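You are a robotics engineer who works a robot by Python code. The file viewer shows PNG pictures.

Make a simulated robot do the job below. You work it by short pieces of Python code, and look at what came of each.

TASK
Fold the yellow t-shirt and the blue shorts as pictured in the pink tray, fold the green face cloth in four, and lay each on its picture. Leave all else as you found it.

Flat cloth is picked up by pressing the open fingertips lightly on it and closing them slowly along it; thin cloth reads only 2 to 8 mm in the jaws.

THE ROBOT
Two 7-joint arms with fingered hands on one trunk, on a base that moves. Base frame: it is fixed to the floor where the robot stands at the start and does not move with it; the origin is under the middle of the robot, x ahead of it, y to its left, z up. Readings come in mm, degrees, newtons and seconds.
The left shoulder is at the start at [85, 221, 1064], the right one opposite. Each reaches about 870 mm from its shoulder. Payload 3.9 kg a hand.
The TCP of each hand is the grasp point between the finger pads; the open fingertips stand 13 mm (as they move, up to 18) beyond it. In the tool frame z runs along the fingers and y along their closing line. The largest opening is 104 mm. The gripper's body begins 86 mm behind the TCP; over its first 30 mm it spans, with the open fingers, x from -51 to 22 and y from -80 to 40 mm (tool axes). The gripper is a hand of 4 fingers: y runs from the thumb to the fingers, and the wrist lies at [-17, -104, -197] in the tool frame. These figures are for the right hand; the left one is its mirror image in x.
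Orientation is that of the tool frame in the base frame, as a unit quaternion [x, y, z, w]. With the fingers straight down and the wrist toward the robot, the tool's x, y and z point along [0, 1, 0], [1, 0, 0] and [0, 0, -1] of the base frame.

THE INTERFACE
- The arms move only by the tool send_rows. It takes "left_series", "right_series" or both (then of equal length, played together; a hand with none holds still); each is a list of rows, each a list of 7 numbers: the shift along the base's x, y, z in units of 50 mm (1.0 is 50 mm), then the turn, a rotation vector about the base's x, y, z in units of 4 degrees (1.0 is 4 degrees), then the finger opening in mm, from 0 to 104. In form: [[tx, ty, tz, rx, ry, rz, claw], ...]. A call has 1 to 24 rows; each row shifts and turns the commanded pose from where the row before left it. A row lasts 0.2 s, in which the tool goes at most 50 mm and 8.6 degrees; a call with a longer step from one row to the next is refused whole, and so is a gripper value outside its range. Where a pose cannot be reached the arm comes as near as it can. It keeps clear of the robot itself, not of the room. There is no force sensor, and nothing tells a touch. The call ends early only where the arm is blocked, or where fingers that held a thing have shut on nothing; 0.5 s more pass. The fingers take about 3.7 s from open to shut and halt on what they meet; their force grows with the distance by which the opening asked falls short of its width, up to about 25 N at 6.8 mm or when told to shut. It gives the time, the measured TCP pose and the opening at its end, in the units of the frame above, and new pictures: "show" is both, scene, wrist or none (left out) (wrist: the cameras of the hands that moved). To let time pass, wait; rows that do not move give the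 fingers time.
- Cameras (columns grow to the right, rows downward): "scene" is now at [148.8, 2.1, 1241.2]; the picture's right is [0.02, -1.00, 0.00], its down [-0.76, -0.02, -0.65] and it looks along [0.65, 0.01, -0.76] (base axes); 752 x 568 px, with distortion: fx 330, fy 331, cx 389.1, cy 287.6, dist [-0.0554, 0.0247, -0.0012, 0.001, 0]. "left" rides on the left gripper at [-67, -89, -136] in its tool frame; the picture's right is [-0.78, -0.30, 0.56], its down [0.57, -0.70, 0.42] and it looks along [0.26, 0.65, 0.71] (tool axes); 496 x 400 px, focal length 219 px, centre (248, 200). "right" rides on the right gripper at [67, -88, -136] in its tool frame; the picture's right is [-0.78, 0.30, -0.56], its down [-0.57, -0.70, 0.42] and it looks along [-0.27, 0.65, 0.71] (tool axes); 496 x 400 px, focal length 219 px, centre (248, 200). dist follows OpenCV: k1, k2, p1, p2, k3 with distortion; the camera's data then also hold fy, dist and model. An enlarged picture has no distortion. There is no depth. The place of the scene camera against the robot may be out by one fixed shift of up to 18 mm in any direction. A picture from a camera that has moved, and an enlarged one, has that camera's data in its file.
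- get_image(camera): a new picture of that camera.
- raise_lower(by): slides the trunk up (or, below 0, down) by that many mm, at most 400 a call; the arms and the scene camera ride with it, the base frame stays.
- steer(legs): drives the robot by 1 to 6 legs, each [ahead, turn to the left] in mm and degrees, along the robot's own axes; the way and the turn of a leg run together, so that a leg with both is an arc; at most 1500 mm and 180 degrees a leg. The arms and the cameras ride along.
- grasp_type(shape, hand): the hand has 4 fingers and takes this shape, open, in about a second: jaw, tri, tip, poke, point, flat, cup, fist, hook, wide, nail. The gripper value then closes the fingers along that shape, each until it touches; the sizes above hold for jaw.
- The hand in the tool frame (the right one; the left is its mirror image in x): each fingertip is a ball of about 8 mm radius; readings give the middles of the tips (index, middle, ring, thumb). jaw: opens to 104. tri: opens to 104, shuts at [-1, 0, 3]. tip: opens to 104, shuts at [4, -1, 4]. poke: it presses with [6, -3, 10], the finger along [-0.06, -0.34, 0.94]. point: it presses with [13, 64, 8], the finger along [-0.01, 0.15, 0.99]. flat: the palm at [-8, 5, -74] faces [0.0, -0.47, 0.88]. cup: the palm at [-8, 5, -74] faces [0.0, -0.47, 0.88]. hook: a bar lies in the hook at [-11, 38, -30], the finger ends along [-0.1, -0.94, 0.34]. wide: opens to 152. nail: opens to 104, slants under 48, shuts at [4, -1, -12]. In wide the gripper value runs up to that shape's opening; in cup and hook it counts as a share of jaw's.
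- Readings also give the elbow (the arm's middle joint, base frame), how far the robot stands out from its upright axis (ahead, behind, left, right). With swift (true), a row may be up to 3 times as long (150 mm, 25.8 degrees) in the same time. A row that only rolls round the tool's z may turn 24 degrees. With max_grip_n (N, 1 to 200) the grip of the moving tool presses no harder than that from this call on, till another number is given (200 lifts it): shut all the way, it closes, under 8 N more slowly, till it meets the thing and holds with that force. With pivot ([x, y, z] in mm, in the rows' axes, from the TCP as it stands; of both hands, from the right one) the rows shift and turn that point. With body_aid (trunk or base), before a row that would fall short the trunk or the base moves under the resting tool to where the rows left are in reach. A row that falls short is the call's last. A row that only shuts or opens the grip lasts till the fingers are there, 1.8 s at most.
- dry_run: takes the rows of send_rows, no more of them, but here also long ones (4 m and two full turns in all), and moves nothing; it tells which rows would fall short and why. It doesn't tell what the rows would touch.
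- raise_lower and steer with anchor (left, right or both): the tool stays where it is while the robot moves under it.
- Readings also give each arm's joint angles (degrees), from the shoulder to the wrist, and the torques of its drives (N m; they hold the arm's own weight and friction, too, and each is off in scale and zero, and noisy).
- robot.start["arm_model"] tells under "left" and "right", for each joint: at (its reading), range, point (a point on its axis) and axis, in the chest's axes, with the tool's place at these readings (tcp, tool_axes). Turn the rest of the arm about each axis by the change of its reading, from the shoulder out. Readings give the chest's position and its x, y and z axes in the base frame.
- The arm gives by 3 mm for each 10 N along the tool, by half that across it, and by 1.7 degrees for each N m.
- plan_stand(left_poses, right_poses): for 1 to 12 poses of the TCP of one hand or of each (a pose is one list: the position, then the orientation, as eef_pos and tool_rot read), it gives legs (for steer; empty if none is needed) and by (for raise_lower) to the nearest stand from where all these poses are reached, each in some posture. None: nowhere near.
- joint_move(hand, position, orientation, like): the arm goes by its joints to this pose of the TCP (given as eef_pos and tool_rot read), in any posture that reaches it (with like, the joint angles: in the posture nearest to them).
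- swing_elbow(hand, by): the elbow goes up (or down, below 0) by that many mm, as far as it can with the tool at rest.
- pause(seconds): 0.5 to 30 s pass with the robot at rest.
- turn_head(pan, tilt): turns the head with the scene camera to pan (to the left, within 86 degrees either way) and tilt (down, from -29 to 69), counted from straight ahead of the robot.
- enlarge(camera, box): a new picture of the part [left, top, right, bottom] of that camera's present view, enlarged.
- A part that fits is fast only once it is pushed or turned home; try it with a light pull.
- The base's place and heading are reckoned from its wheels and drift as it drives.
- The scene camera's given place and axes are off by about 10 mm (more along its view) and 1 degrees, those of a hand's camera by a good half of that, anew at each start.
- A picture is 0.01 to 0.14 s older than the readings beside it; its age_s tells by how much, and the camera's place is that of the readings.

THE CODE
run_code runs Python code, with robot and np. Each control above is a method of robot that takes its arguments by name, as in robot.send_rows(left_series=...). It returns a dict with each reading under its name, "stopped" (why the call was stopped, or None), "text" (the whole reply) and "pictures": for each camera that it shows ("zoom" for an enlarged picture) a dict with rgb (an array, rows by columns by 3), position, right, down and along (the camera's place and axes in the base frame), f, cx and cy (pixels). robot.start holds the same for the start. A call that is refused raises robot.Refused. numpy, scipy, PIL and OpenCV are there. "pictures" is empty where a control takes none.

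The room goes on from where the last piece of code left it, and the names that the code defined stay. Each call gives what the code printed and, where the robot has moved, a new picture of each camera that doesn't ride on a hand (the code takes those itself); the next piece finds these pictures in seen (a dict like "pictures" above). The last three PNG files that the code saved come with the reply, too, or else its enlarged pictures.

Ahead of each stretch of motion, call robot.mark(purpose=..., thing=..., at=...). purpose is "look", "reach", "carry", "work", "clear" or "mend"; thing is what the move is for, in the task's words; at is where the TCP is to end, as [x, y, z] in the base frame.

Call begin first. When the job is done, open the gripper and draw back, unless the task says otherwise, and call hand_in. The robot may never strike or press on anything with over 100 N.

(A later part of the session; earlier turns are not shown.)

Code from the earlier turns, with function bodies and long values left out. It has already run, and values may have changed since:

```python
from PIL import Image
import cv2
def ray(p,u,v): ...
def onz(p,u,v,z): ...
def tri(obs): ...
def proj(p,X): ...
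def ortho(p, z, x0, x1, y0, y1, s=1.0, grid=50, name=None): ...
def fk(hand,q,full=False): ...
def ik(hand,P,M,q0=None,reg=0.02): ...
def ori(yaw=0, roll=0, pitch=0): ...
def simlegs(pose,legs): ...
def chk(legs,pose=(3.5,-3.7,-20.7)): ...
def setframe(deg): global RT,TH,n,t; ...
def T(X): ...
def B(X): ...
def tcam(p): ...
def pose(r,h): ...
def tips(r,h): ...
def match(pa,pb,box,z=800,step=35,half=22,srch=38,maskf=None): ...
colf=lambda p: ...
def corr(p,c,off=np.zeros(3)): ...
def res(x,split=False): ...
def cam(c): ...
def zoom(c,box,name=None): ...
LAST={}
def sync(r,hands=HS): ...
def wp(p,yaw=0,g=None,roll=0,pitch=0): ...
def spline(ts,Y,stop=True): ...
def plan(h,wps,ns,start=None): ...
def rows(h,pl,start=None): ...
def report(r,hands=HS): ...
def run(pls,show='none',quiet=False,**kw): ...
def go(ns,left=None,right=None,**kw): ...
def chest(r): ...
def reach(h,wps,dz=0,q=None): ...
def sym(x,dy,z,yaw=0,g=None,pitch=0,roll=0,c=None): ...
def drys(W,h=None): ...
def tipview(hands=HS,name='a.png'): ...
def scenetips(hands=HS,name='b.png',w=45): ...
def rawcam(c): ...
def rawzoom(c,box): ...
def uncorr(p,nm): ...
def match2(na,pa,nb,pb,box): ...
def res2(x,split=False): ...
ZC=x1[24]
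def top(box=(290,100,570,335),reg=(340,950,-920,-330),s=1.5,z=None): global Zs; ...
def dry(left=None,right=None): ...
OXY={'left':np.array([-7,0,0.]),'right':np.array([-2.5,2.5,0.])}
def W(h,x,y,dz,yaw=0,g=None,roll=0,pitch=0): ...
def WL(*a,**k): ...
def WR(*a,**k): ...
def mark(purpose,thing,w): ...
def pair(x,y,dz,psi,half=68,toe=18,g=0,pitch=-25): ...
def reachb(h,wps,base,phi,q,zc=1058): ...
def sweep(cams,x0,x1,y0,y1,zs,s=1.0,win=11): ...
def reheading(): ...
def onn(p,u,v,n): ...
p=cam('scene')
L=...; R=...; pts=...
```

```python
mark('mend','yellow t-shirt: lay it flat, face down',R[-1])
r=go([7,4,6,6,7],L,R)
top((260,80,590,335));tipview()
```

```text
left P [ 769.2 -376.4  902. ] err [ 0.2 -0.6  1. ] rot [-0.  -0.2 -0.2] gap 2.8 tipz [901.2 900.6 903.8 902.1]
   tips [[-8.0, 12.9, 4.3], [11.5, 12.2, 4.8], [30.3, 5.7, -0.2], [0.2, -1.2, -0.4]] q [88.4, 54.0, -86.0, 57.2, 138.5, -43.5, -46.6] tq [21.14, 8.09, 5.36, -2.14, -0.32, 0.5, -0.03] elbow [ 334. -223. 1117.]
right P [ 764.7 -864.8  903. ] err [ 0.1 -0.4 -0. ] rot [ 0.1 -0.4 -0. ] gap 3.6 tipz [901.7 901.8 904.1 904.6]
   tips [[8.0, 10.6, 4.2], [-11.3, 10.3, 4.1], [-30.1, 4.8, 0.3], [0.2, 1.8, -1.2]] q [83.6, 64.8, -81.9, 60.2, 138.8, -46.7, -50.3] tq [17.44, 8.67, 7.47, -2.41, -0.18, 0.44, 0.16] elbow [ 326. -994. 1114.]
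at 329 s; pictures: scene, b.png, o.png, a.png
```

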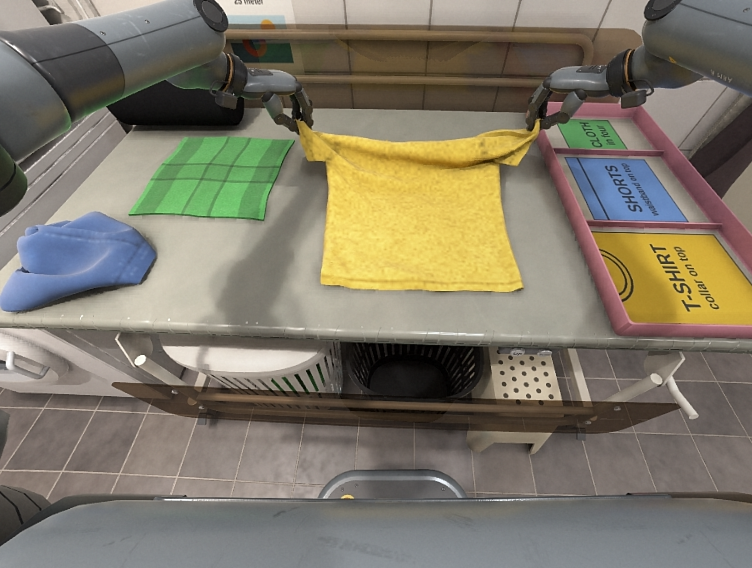

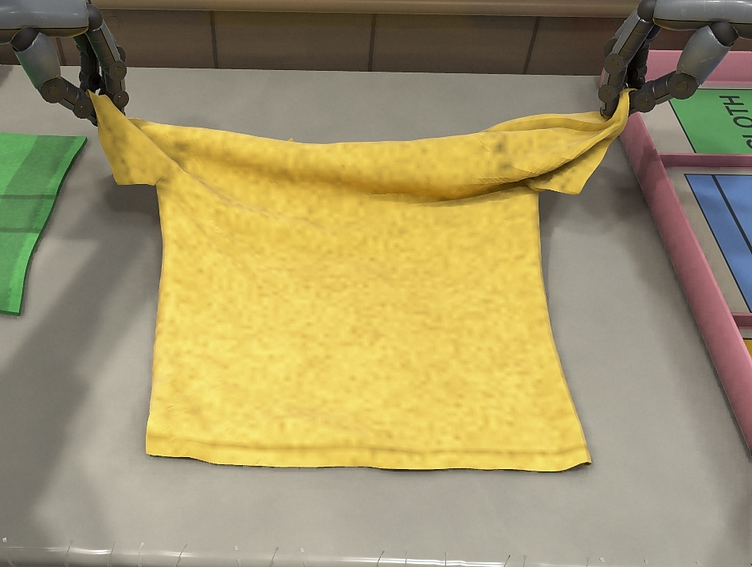

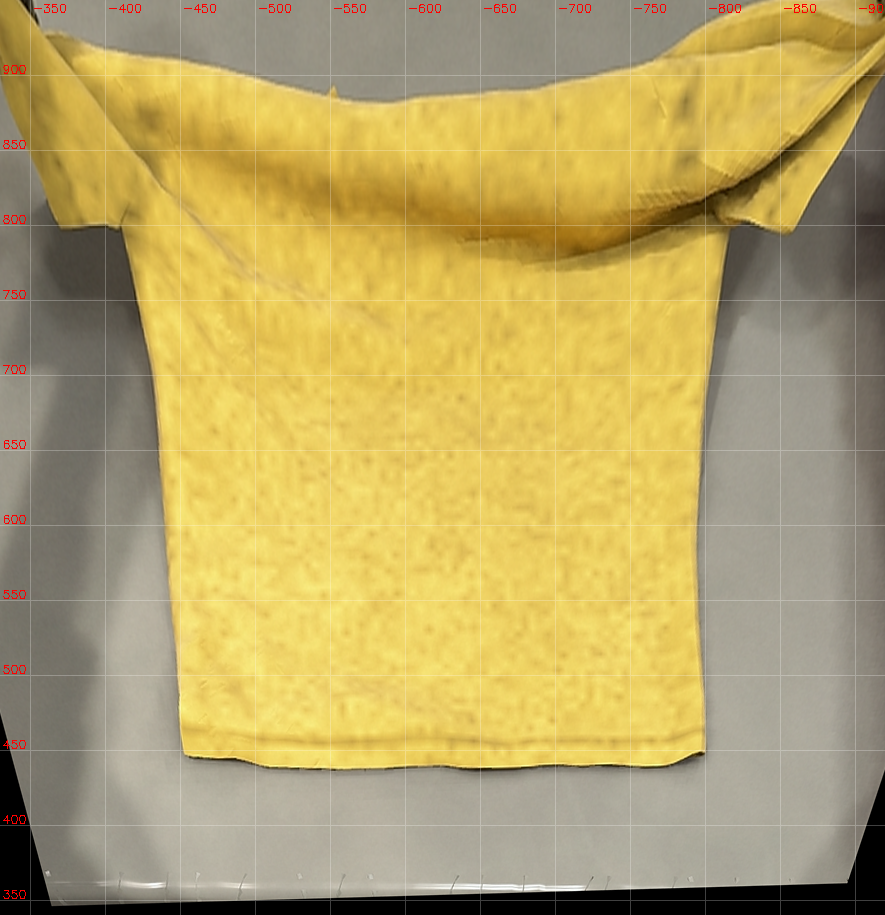

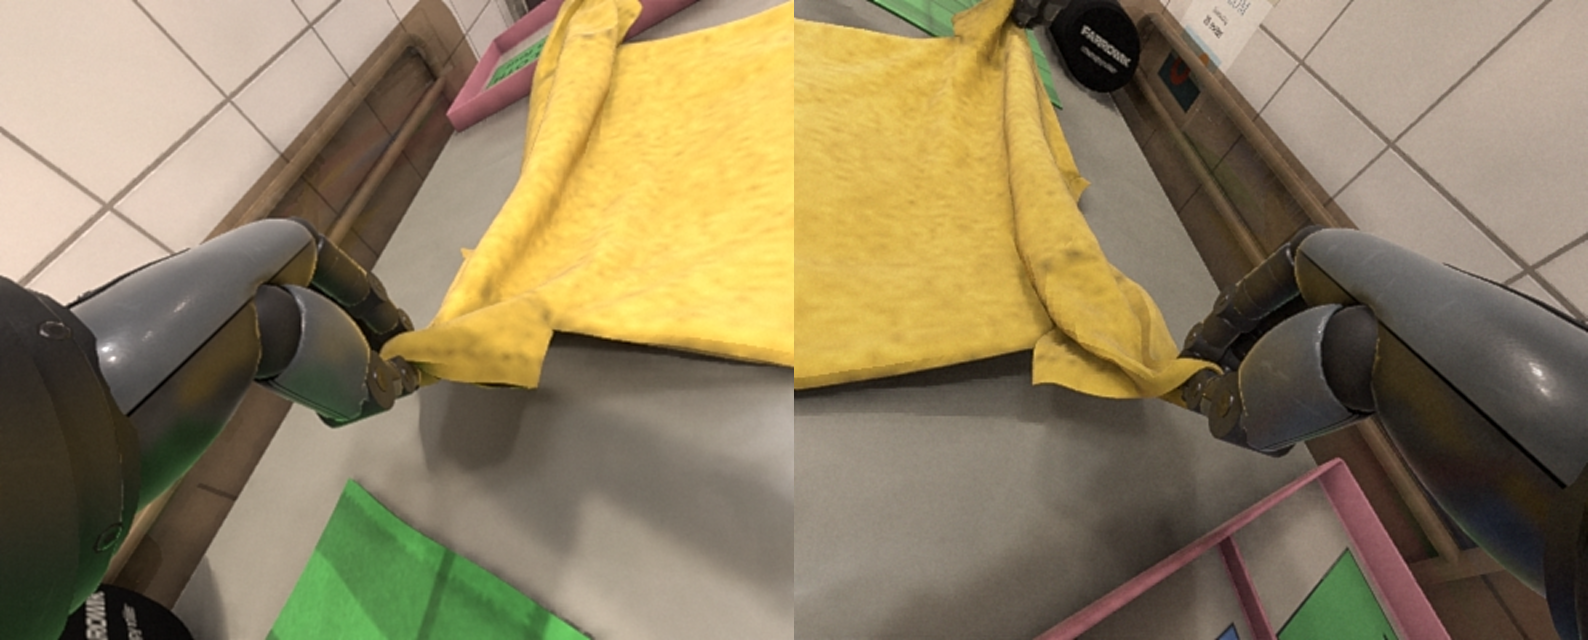

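```python
pts=[(745,52,-14,52),(712,16,-10,58)]
L=[WL(x,-374,dz-3,-y_,0,pitch=pt) for x,dz,pt,y_ in pts];R=[WR(x,-864,dz,y_,0,pitch=pt) for x,dz,pt,y_ in pts]
mark('mend','yellow t-shirt: lay it flat, face down',R[-1])
r=go([4,5],L,R)
top((260,80,590,335));tipview()
```

```text
left P [ 718.9 -373.6  829.6] err [-0.1  0.2  0.6] rot [0.1 0.1 0.2] gap 2.8 tipz [827.6 827.2 830.8 829.8]
   tips [[-8.0, 12.9, 4.3], [11.0, 11.0, 4.3], [30.3, 5.7, -0.2], [0.2, -1.2, -0.4]] q [83.1, 56.8, -86.7, 64.2, 139.2, -46.0, -55.5] tq [19.47, 7.37, 6.1, -1.81, -0.2, 0.3, -0.09] elbow [ 325. -205. 1097.]
right P [ 714.7 -867.1  827.5] err [ 0.1 -0.6  0.5] rot [ 0.3 -0.1 -0.3] gap 3.6 tipz [825.3 825.3 828.  829. ]
   tips [[8.0, 10.6, 4.2], [-11.3, 10.3, 4.1], [-30.1, 4.8, 0.3], [0.2, 1.8, -1.2]] q [77.3, 66.9, -82.1, 65.8, 140.3, -49.5, -60.3] tq [16.84, 8.52, 7.92, -2.69, -0.05, 0.16, 0.18] elbow [  316. -1009.  1093.]
at 332 s; pictures: scene, b.png, o.png, a.png
```

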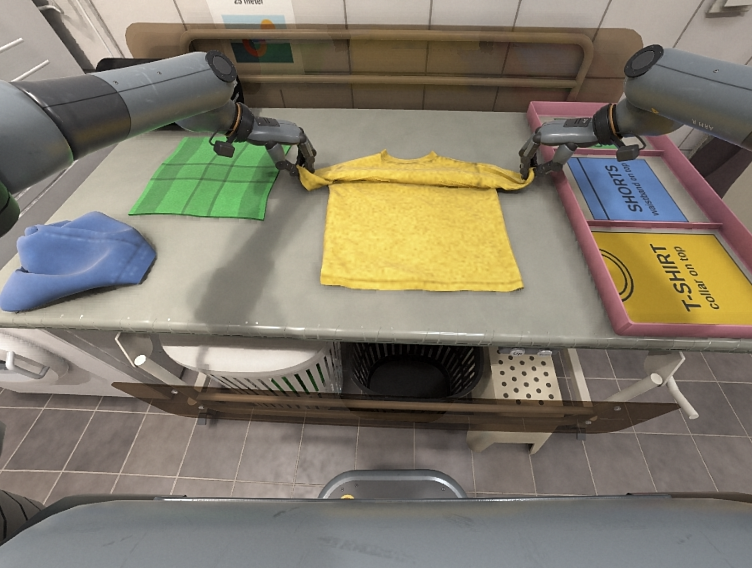

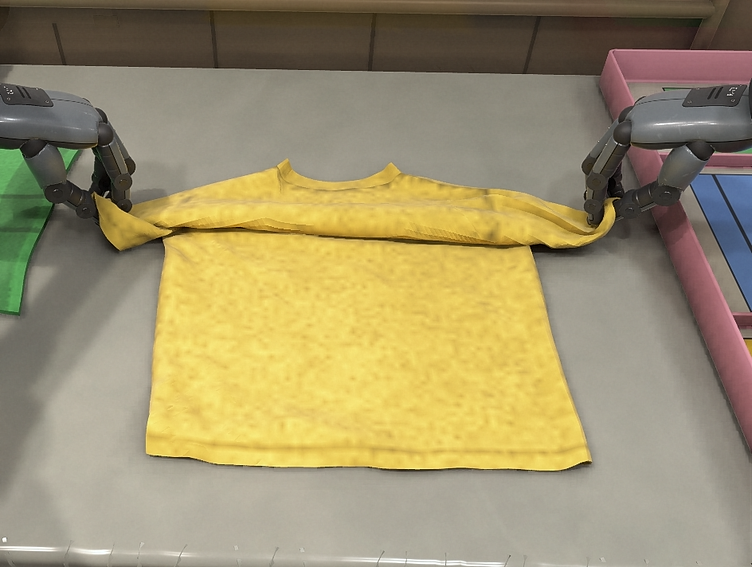

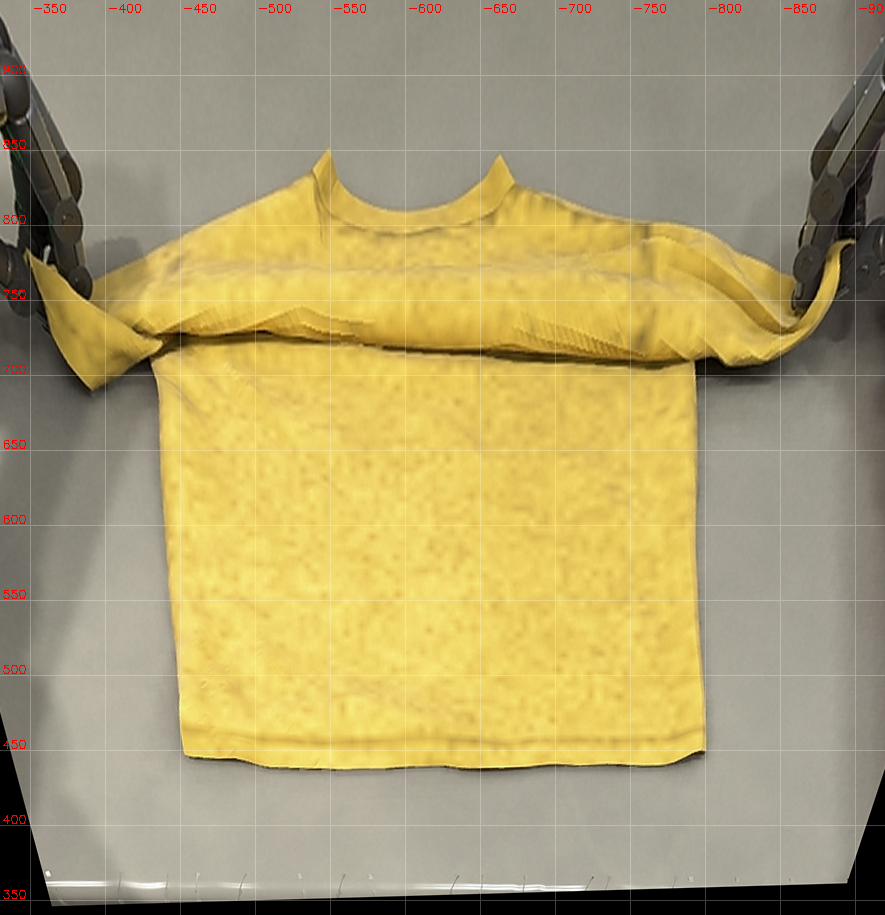

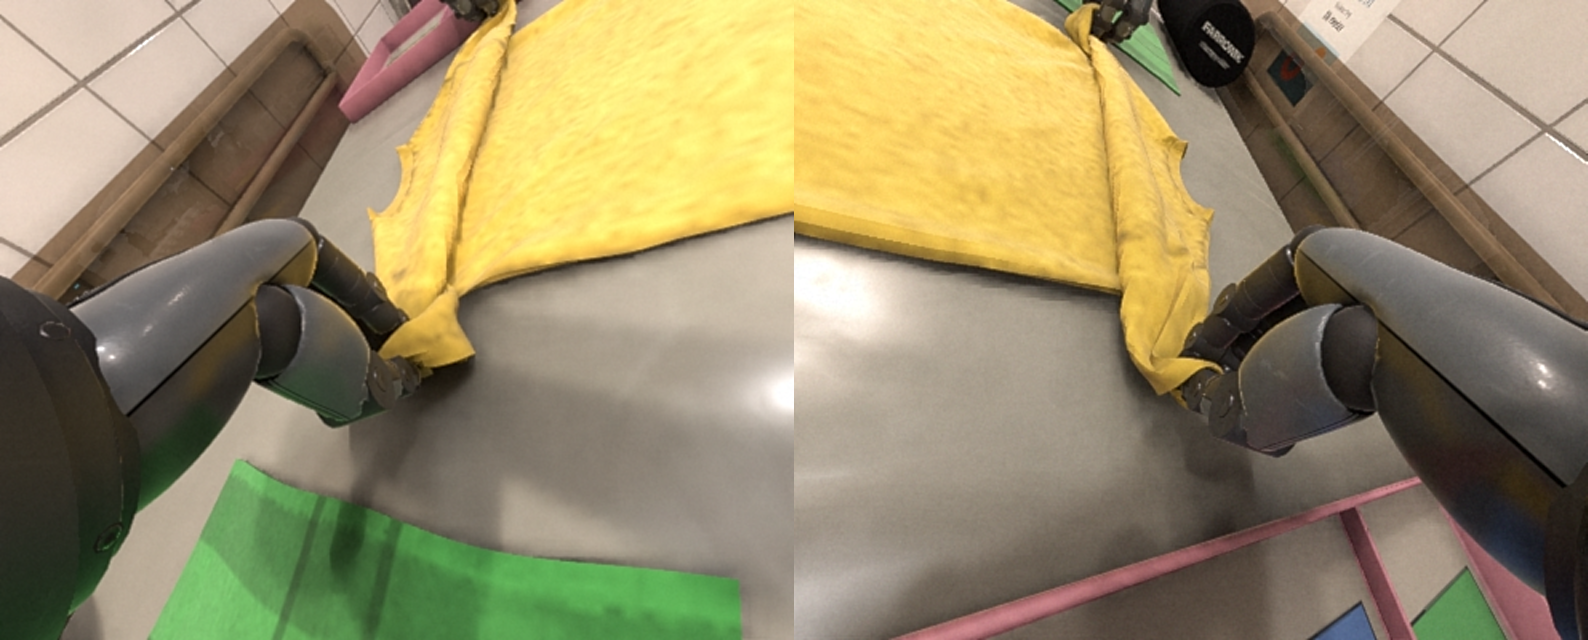

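```python
L=[WL(768,-368,8,-58,0,pitch=-14)];R=[WR(768,-862,11,58,0,pitch=-14)]
if dry(L,R):
    mark('mend','yellow t-shirt: draw the pleat out',R[-1])
    r=go([7],L,R)
    top((260,80,590,335));tipview()
```

```text
every row is in reach
left P [ 775.2 -368.2  824.4] err [ 0.2 -0.4  0.4] rot [ 0.1 -0.1  0. ] gap 2.9 tipz [823.3 822.9 826.1 824.5]
   tips [[-8.0, 12.9, 4.3], [11.0, 11.0, 4.3], [30.3, 5.7, -0.2], [0.2, -1.2, -0.4]] q [77.9, 31.4, -52.4, 19.7, 117.6, -65.6, -69.5] tq [22.81, 9.47, 1.92, 2.55, 0.29, 0.32, -0.04] elbow [ 371. -306. 1048.]
right P [ 770.5 -864.5  821.8] err [-0.1 -0.1 -0.2] rot [-0.3 -0.2  0.2] gap 3.6 tipz [820.2 820.3 822.8 823.4]
   tips [[8.0, 10.6, 4.2], [-11.3, 10.3, 4.1], [-30.1, 4.8, 0.3], [0.2, 1.8, -1.2]] q [76.2, 46.7, -71.2, 30.7, 138.3, -62.6, -71.7] tq [18.62, 9.62, 4.85, -0.85, 0.18, 0.08, 0.11] elbow [ 369. -931. 1057.]
at 334 s; pictures: scene, b.png, o.png, a.png
```

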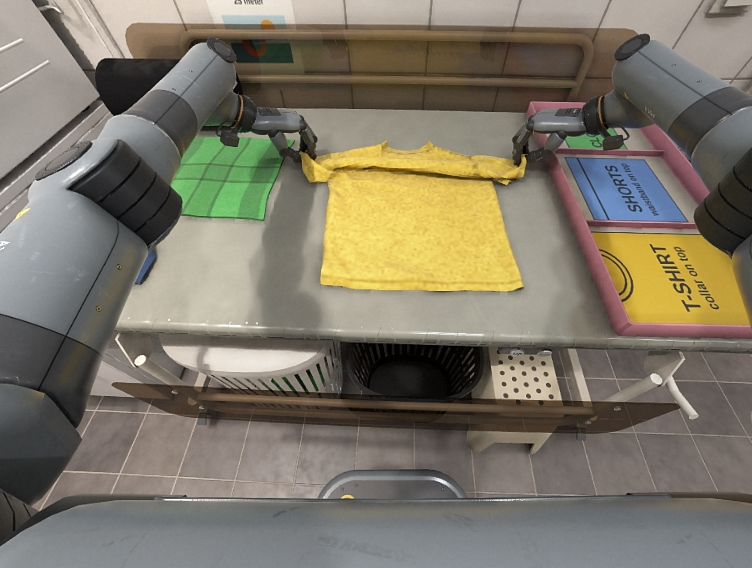

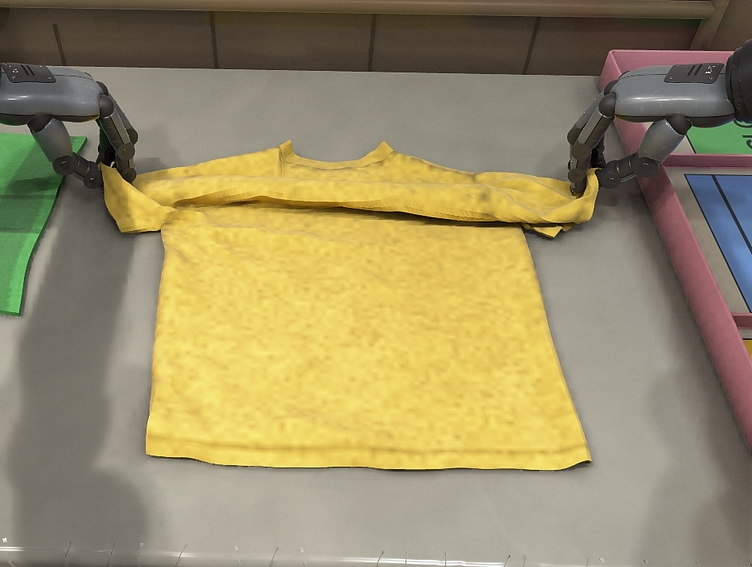

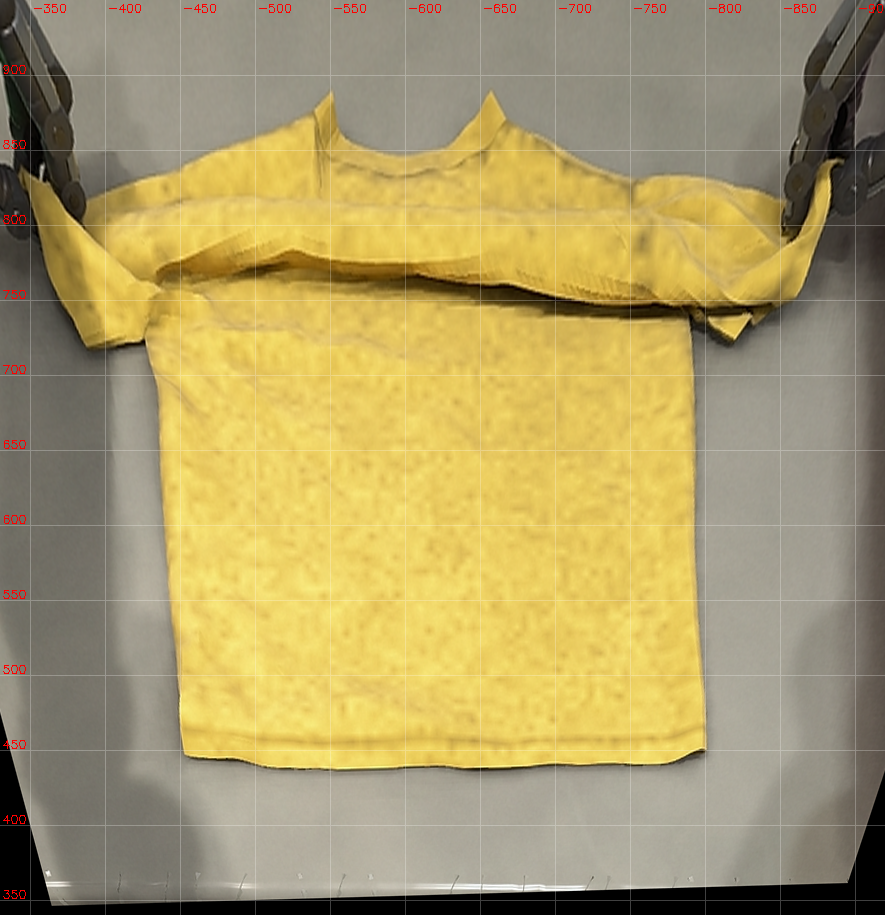

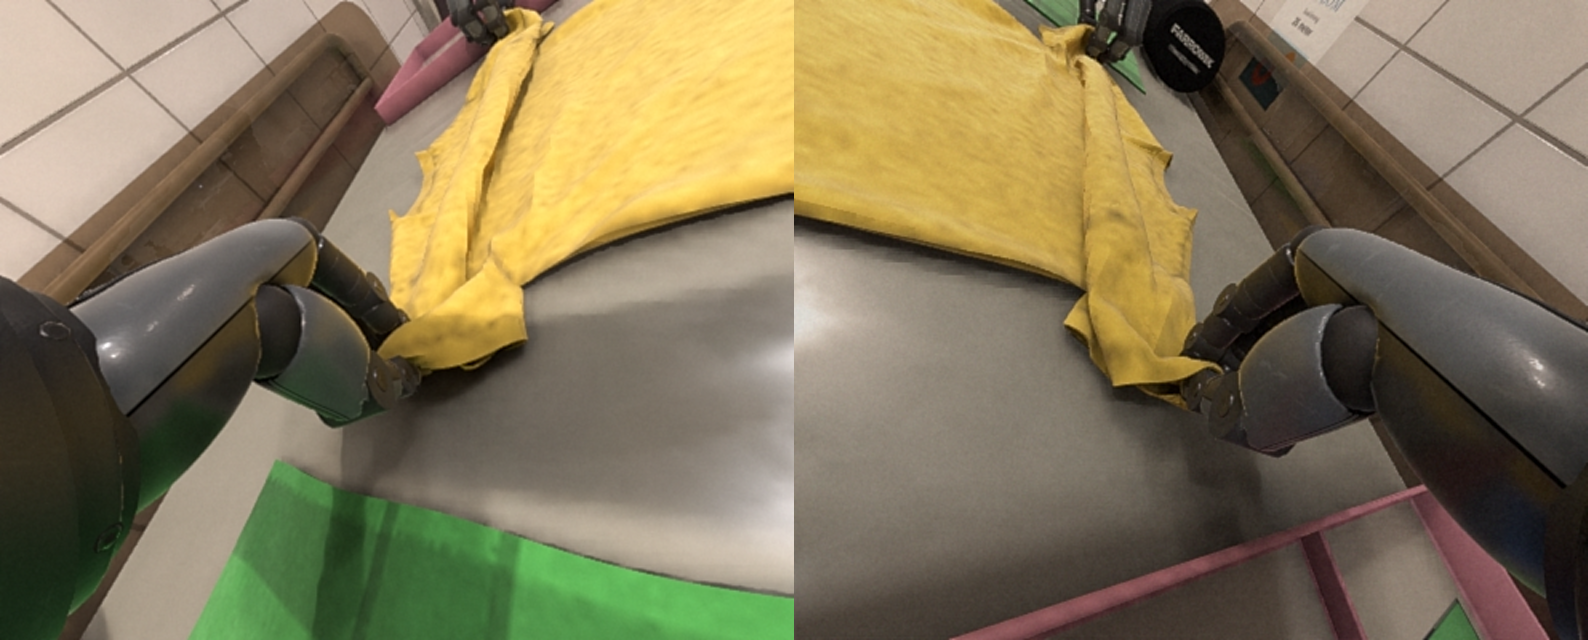

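```python
mark('clear','yellow t-shirt',WR(740,-862,70,58))
L=[WL(766,-368,9,-58,36,pitch=-14),WL(752,-352,55,-56,40,pitch=-14),WL(600,-430,85,-52,20,pitch=-8),WL(487,-505,22,-50,0,pitch=-2)]
R=[WR(766,-862,12,58,36,pitch=-14),WR(752,-874,60,56,40,pitch=-14),WR(600,-810,88,52,20,pitch=-8),WR(487,-745,22,50,0,pitch=-2)]
if dry(L,R):
    r=go([5,4],L[:2],R[:2],quiet=True)
    mark('work','yellow t-shirt: smooth the hem toward me',WR(487,-745,0))
    r=go([7,6],L[2:],R[2:])
    top((260,80,590,335));tipview()
```

```text
every row is in reach
left P [ 493.9 -505.2  837.8] err [-0.1 -0.5 -0.2] rot [-0.2  0.1 -0.2] gap 0.0 tipz [833.8 834.1 837.1 836. ]
   tips [[-7.0, 5.7, 4.2], [11.6, 5.5, 3.9], [30.0, 5.5, 0.8], [0.9, -5.2, 1.6]] q [68.2, 78.2, -75.8, 134.6, 66.1, -41.4, 29.3] tq [12.19, 5.54, 6.31, 0.47, -1.32, 0.61, -0.11] elbow [ 236. -124. 1089.]
right P [ 490.  -747.8  833.6] err [ 0.4 -0.4  0.6] rot [ 0.3  0.  -0.1] gap 0.0 tipz [829.7 830.1 832.9 833.2]
   tips [[6.2, 6.9, 4.2], [-10.7, 5.4, 3.7], [-30.1, 3.8, 0.7], [-1.3, -5.1, 0.2]] q [83.7, 96.6, -97.4, 139.4, 74.4, -29.1, 20.1] tq [9.64, 4.09, 7.25, -0.96, -0.88, 0.52, 0.14] elbow [  195. -1078.  1146.]
at 342 s; pictures: scene, b.png, o.png, a.png
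```

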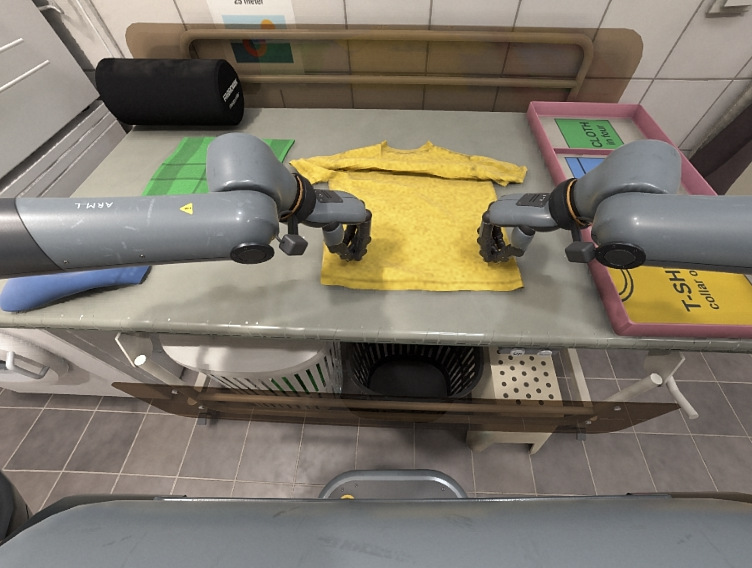

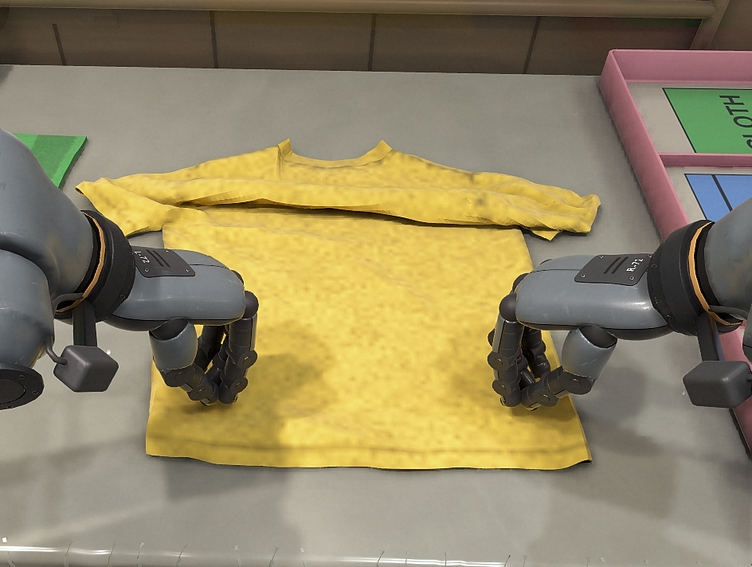

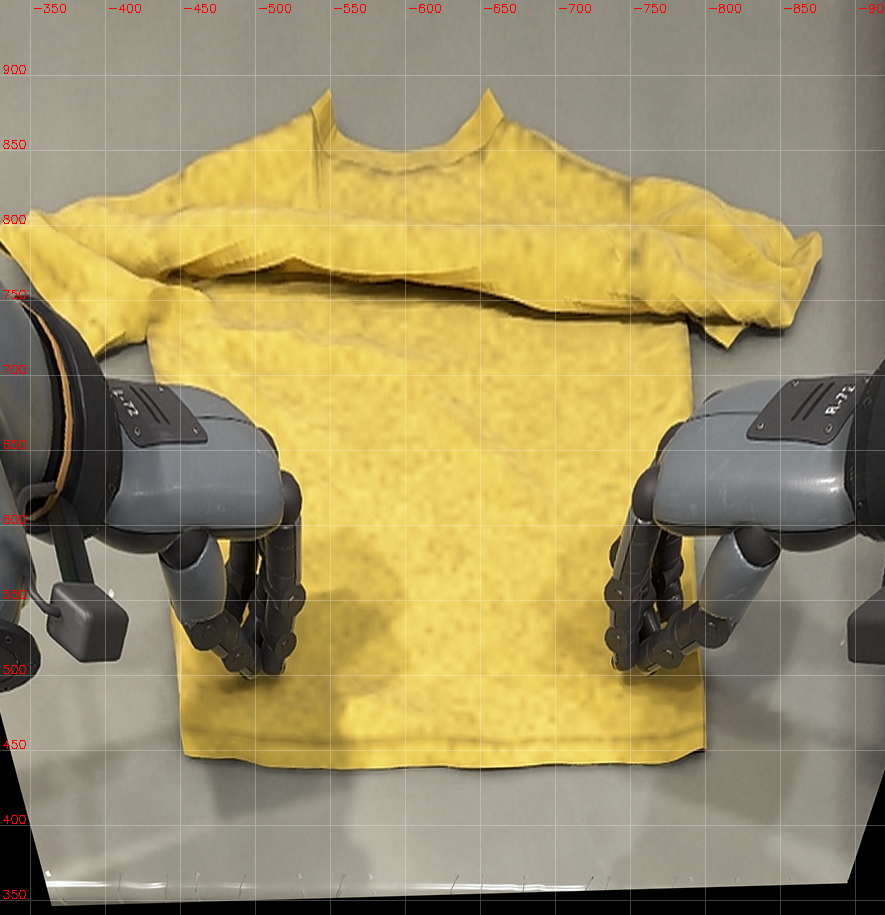

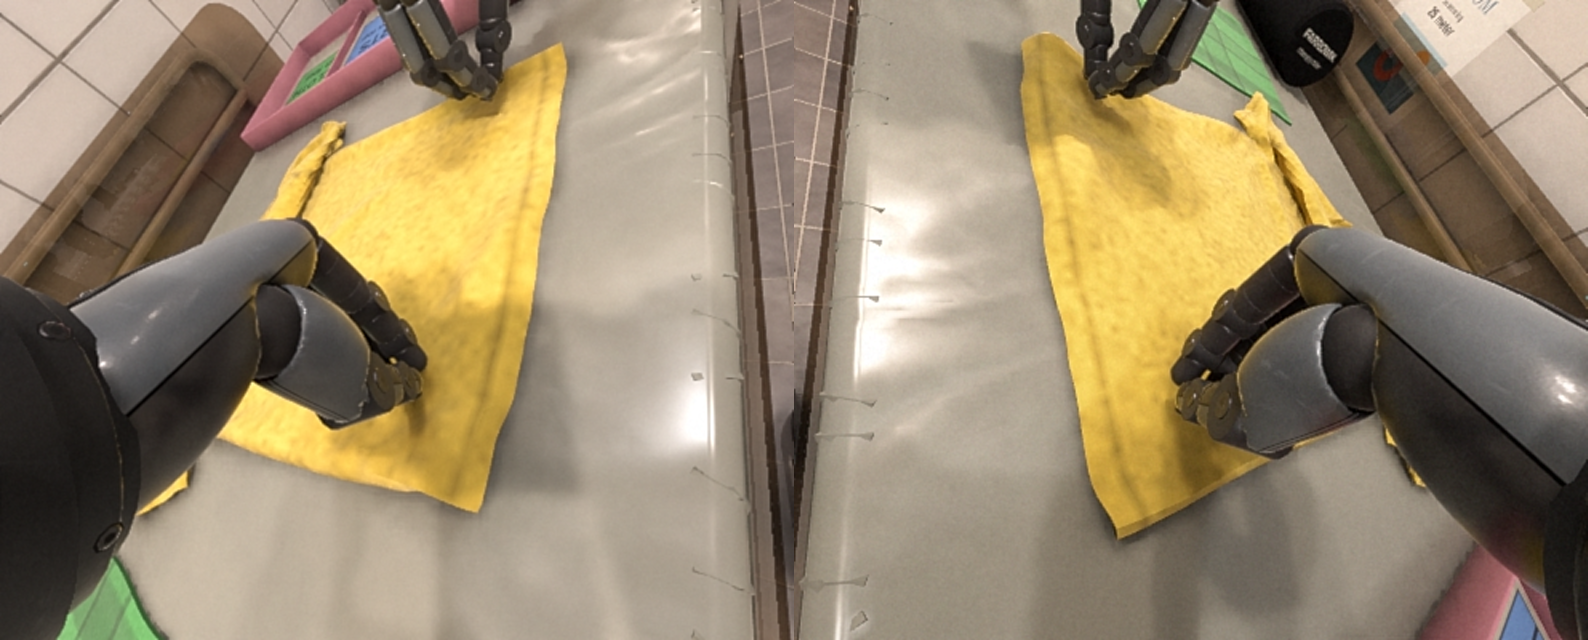

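```python
r=go([3],[WL(487,-505,-2,-50,0,pitch=-2)],[WR(487,-745,-2,50,0,pitch=-2)])
r=go([8],[WL(424,-488,-2,-54,0,pitch=-2)],[WR(420,-732,-2,54,0,pitch=-2)])
top((260,80,590,335));tipview()
```

```text
left P [ 495.2 -505.4  816.5] err [ 1.2 -0.7  2.5] rot [-0.3 -0.2 -0.3] gap 0.0 tipz [813.1 813.8 816.3 815.3]
   tips [[-6.7, 4.6, 3.6], [11.0, 3.6, 2.9], [29.4, 1.1, 0.3], [0.7, -2.1, 1.1]] q [65.4, 76.5, -77.0, 133.3, 61.4, -40.0, 30.3] tq [11.04, 5.8, 5.0, 0.78, -0.67, -0.04, -0.18] elbow [ 239. -125. 1076.]
right P [ 489.6 -747.3  810.5] err [0.  0.1 1.5] rot [ 0.4 -0.  -0.1] gap 0.1 tipz [807.3 807.7 810.1 809.7]
   tips [[6.6, 5.3, 3.4], [-10.6, 3.7, 2.9], [-29.8, 1.9, 0.4], [-1.5, -1.7, 0.7]] q [79.9, 94.7, -98.4, 138.1, 67.5, -26.7, 23.5] tq [8.3, 4.68, 5.92, -0.02, -0.61, 0.08, 0.1] elbow [  203. -1077.  1137.]
left P [ 431.1 -488.5  814.9] err [ 0.1 -0.8  0.9] rot [-0.2  0.1 -0.1] gap 0.0 tipz [811.5 811.1 815.4 813.6]
   tips [[-6.7, 4.6, 3.6], [11.2, 3.1, 3.9], [28.7, 0.4, -0.6], [1.1, 0.2, 1.3]] q [26.6, 72.7, -39.5, 143.8, 60.7, -55.7, 16.9] tq [8.51, 6.7, 4.53, 1.67, -1.21, 0.22, -0.17] elbow [ 170. -105.  985.]
right P [ 421.6 -734.9  809.5] err [-1.  -0.5  0.5] rot [ 0.2  0.2 -0.2] gap 0.0 tipz [806.5 807.  808.9 809.8]
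   tips [[7.3, 6.5, 3.3], [-10.9, 6.0, 2.7], [-29.3, 0.5, 0.5], [-1.4, 1.2, -0.3]] q [-1.5, 7.5, -6.2, 143.9, 35.0, -106.7, -23.0] tq [4.63, 0.27, 0.38, 6.0, 0.0, -0.06, 0.09] elbow [ 107. -850.  771.]
at 347 s; pictures: scene, b.png, o.png, a.png
```

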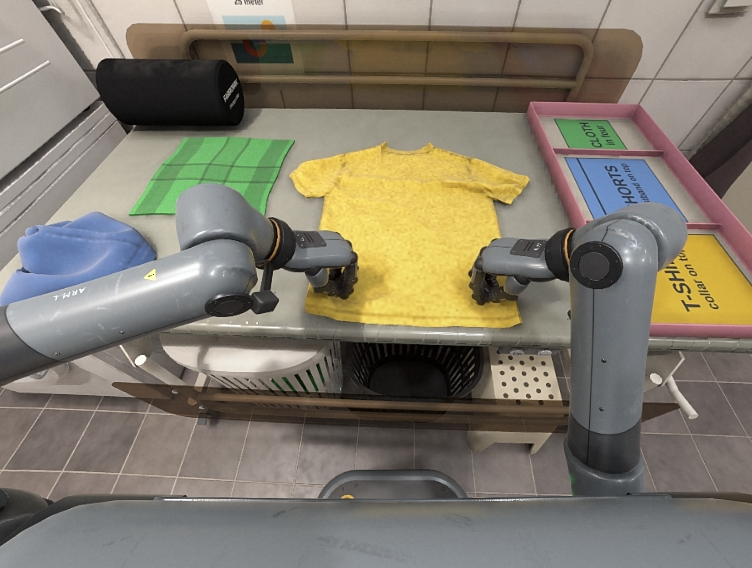

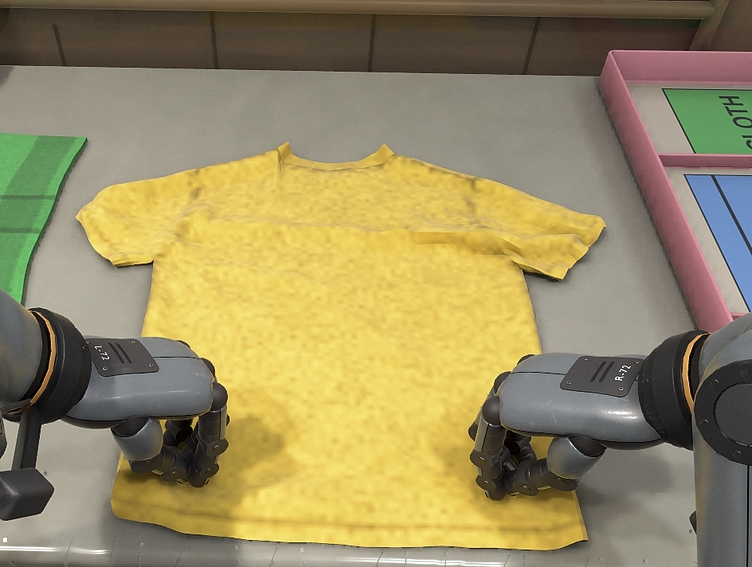

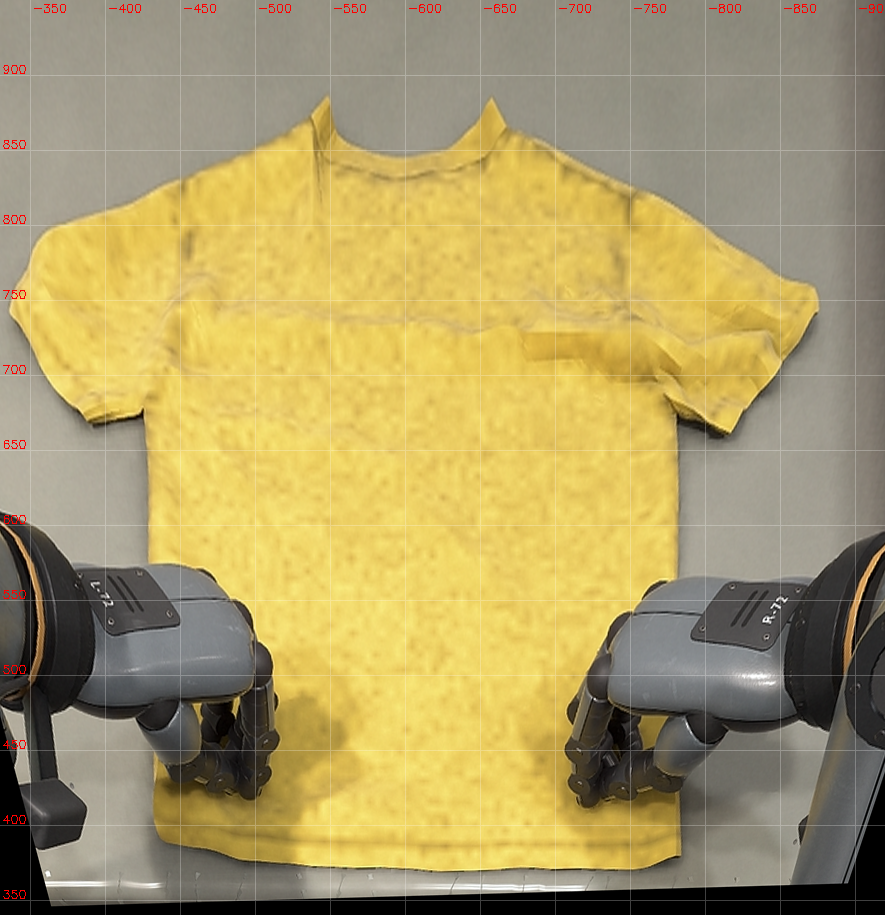

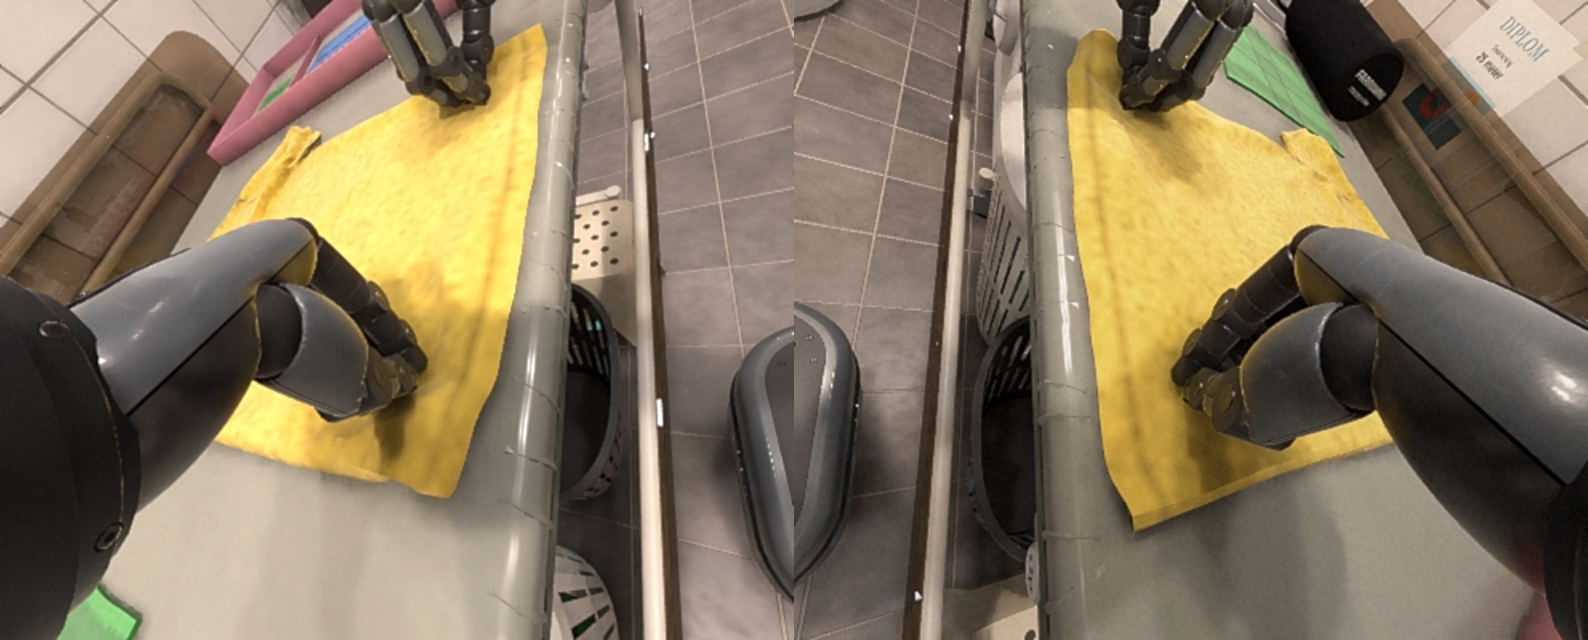

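```python
print(robot.start['arm_model']['left'].keys() if isinstance(robot.start['arm_model']['left'],dict) else '')
print([j['range'] for j in robot.start['arm_model']['left']['joints']] if 'joints' in robot.start['arm_model']['left'] else robot.start['arm_model']['left'])
Lr=[WL(420,-560,60,-70,30,pitch=-10),WL(410,-700,50,-85,30,pitch=-10),WL(408,-770,0,-88,30,pitch=-3),WL(408,-705,55,-88,0,pitch=-20),WL(408,-645,18,-88,0,pitch=-40)]
reach('left',Lr)
Rr=[WR(560,-800,80,56,30,pitch=-3),WR(715,-838,0,60,30,pitch=-3),WR(715,-705,105,72,0,pitch=-5),WR(715,-580,18,85,0,pitch=-10),WR(715,-540,18,85,40,pitch=-25)]
reach('right',Rr,q=[80,80,-80,110,100,-40,0])
dry(Lr,Rr)
```

```text
dict_keys(['at', 'range', 'point', 'axis', 'slides', 'tcp', 'tool_axes'])
{'at': [45.6, 53.32, -23.62, 125.5, 49.26, -102.73, 54.39], 'range': [[-66.0, 170.0], [-23.0, 147.0], [-147.0, 147.0], [2.0, 144.0], [-164.0, 164.0], [-115.0, 115.0], [-172.0, 172.0]], 'point': [[69.8, 153.6, 0.1], [84.5, 221.3, 6.0], [134.6, 284.6, -25.7], [275.5, 418.9, -88.6], [338.9, 342.3, -34.9], [453.6, 194.4, 115.0], [486.9, 194.8, 71.2]], 'axis': [[0.0, -0.9554, -0.2955], [0.6996, -0.2111, 0.6827], [-0.5771, -0.7303, 0.3655], [0.1059, -0.5107, -0.8532], [-0.3243, 0.7934, -0.5151], [-0.6431, -0.5842, -0.495], [-0.6052, -0.0083, 0.796]], 'slides': [False, False, False, False, False, False, False], 'tcp': [559.0, 179.3, -81.2], 'tool_axes': [[-0.0069, 1.0, 0.0051], [1.0, 0.0069, 0.0043], [0.0043, 0.0051, -1.0]]}
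left [ 427. -560.  876.] q [ 37.  64. -38. 142.  75. -57.   5.] err 0 0.0 elbow [ 218. -131.  974.]
left [ 417. -700.  866.] q [ 53.  39. -54. 127.  70. -61.   2.] err 0 0.0 elbow [ 314. -240.  946.]
left [ 415. -770.  816.] q [ 60.  24. -64. 113.  65. -63.   3.] err 0 0.0 elbow [ 343. -319.  943.]
left [ 415. -705.  871.] q [ 46.  39. -50. 128.  73. -53.  -7.] err 0 0.0 elbow [ 291. -229.  920.]
left [ 415. -645.  834.] q [ 19.  42. -33. 129.  95. -46. -43.] err 0 0.0 elbow [ 179. -193.  854.]
right [ 563. -802.  891.] q [ 78.  94. -77. 119. 113. -42. -18.] err 0 0.0 elbow [  208. -1074.  1142.]
right [ 718. -840.  811.] q [ 71.  60. -70.  66. 120. -55. -49.] err 0 0.0 elbow [ 331. -993. 1062.]
right [ 718. -707.  916.] q [ 83.  52. -68.  65. 120. -64. -45.] err 0 0.0 elbow [ 363. -941. 1099.]
right [ 718. -582.  829.] q [ 80.  27. -64.  43. 121. -64. -63.] err 0 0.0 elbow [ 392. -836. 1046.]
right [ 718. -542.  829.] q [ 75.  24. -54.  40. 127. -61. -72.] err 0 0.0 elbow [ 389. -829. 1020.]
every row is in reach
at 347 s; pictures: scene
```

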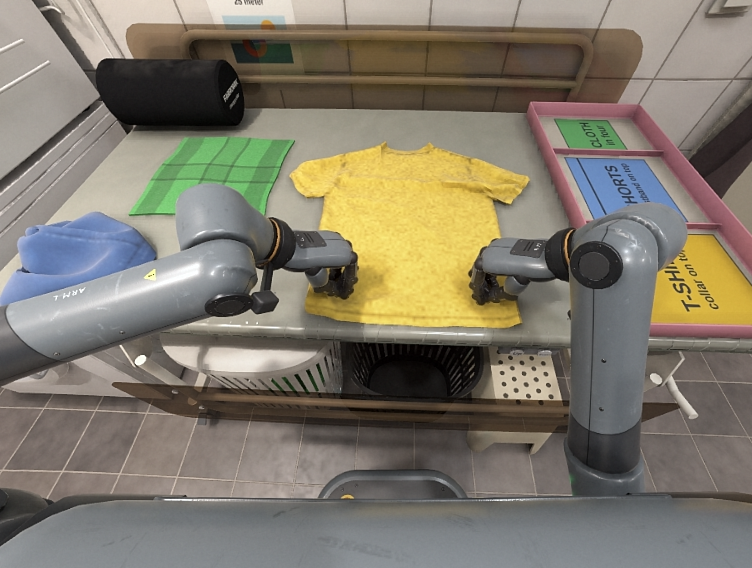

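```python
mark('reach','yellow t-shirt: right cuff and right hem corner',WR(715,-838,0))
r=go([2,4],[WL(424,-495,28,-56,6,pitch=-3),WL(425,-590,60,-72,24,pitch=-8)],[WR(424,-735,28,54,6,pitch=-2),WR(520,-775,75,56,24,pitch=-3)])
r=robot.swing_elbow(hand='right',by=300);LAST['r']=r
r=robot.swing_elbow(hand='left',by=110);LAST['r']=r;report(r)
```

```text
left P [ 432.5 -589.6  875.9] err [ 0.5  0.2 -0.1] rot [0.  0.  0.2] gap 22.5 tipz [874.4 874.7 879.4 869.6]
   tips [[-9.7, 20.4, 4.4], [10.6, 19.6, 3.9], [31.0, 20.0, -0.7], [-0.2, -20.7, 3.5]] q [34.6, 46.0, -34.5, 137.5, 67.2, -72.5, 3.3] tq [11.51, 3.9, 4.8, 2.41, -0.96, 0.75, -0.04] elbow [ 243. -187.  906.]
right P [ 522.9 -777.7  885.1] err [ 0.3 -0.3 -0.9] rot [-0.  -0.1 -0.1] gap 23.2 tipz [881.9 881.9 886.  881.3]
   tips [[9.1, 19.3, 4.2], [-10.8, 19.7, 4.3], [-31.1, 20.3, 0.2], [0.2, -21.0, 2.7]] q [21.1, 26.3, 4.2, 126.4, 59.0, -105.0, -16.1] tq [10.66, 5.28, 3.35, 5.84, -0.28, 0.59, 0.12] elbow [ 226. -932.  829.]
left P [ 432.4 -590.1  876.3] err [ 0.4 -0.3  0.3] rot [-0.2 -0.1 -0.1] gap 22.5 tipz [874.8 875.2 879.9 869.9]
   tips [[-9.7, 20.4, 4.4], [10.6, 19.6, 3.9], [31.0, 20.0, -0.7], [-0.2, -20.7, 3.5]] q [53.1, 65.1, -52.6, 138.9, 75.4, -51.3, 9.6] tq [11.75, 4.36, 6.13, 1.17, -1.12, 0.77, -0.09] elbow [ 258. -143. 1017.]
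right P [ 522.6 -777.4  885.3] err [-0.   0.  -0.7] rot [ 0.2 -0.1  0.4] gap 23.4 tipz [882.2 882.1 886.2 881.4]
   tips [[9.1, 19.3, 4.2], [-10.8, 19.7, 4.3], [-31.1, 20.3, 0.2], [0.2, -21.0, 2.7]] q [60.0, 96.4, -58.7, 129.6, 104.0, -41.9, -8.7] tq [9.71, 8.32, 8.23, -1.93, -0.74, 0.56, 0.17] elbow [  188. -1085.  1126.]
at 353 s; pictures: scene
```

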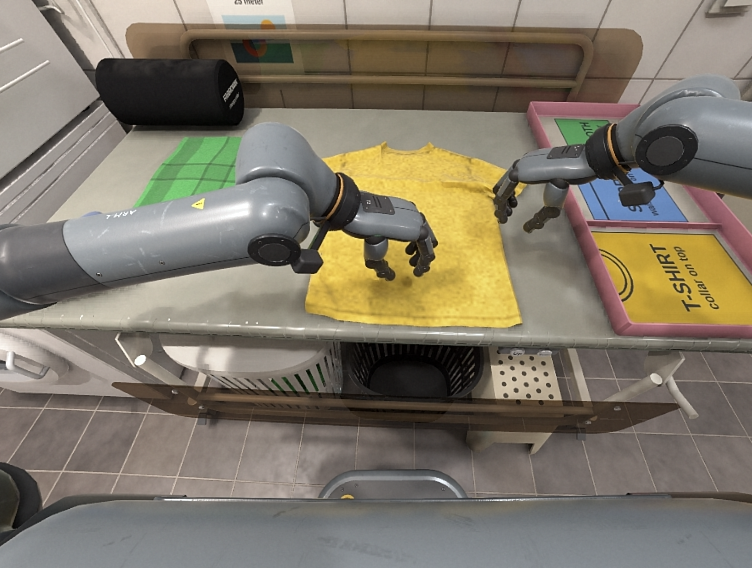

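```python
L=[WL(408,-768,30,-88,34,pitch=-3)];R=[WR(714,-834,34,60,36,pitch=-3)]
r=go([9],L,R)
tipview()
def tiportho(h,reg,z=ZC,s=4,p=None):
    p=p or LAST[h];im=ortho(p,z,*reg,s=s,grid=20)
    for X in tips(LAST['r'],h)+OXY[h]:
        cv2.circle(im,(int((reg[3]-X[1])*s),int((reg[1]-X[0])*s)),int(8*s),(255,0,0),1)
    return im
Image.fromarray(np.hstack([tiportho('left',(340,500,-850,-690)),tiportho('right',(630,790,-920,-760))])).save('o.png')
```

```text
left P [ 414.9 -767.7  846.1] err [-0.1  0.1  0.1] rot [-0.   0.  -0.2] gap 32.5 tipz [843.  842.8 847.  842.1]
   tips [[-8.6, 24.1, 4.4], [11.4, 24.2, 4.6], [31.4, 25.1, 0.4], [-1.0, -25.2, 2.7]] q [70.1, 28.7, -67.1, 114.5, 72.4, -57.7, 6.9] tq [14.65, 2.7, 7.39, 1.69, -1.3, 0.75, -0.08] elbow [ 363. -309.  995.]
right P [ 716.2 -836.9  844.3] err [-0.3 -0.4 -0.7] rot [-0.1  0.1  0.3] gap 34.9 tipz [841.6 840.9 844.9 840.4]
   tips [[8.7, 26.6, 4.1], [-10.8, 25.4, 4.7], [-32.1, 25.7, 0.6], [-0.5, -26.1, 2.6]] q [67.5, 60.4, -58.2, 68.5, 111.6, -61.6, -43.9] tq [16.83, 10.5, 8.07, 0.94, -0.34, 0.42, 0.21] elbow [ 326. -997. 1052.]
at 356 s; pictures: scene, a.png, o.png
```

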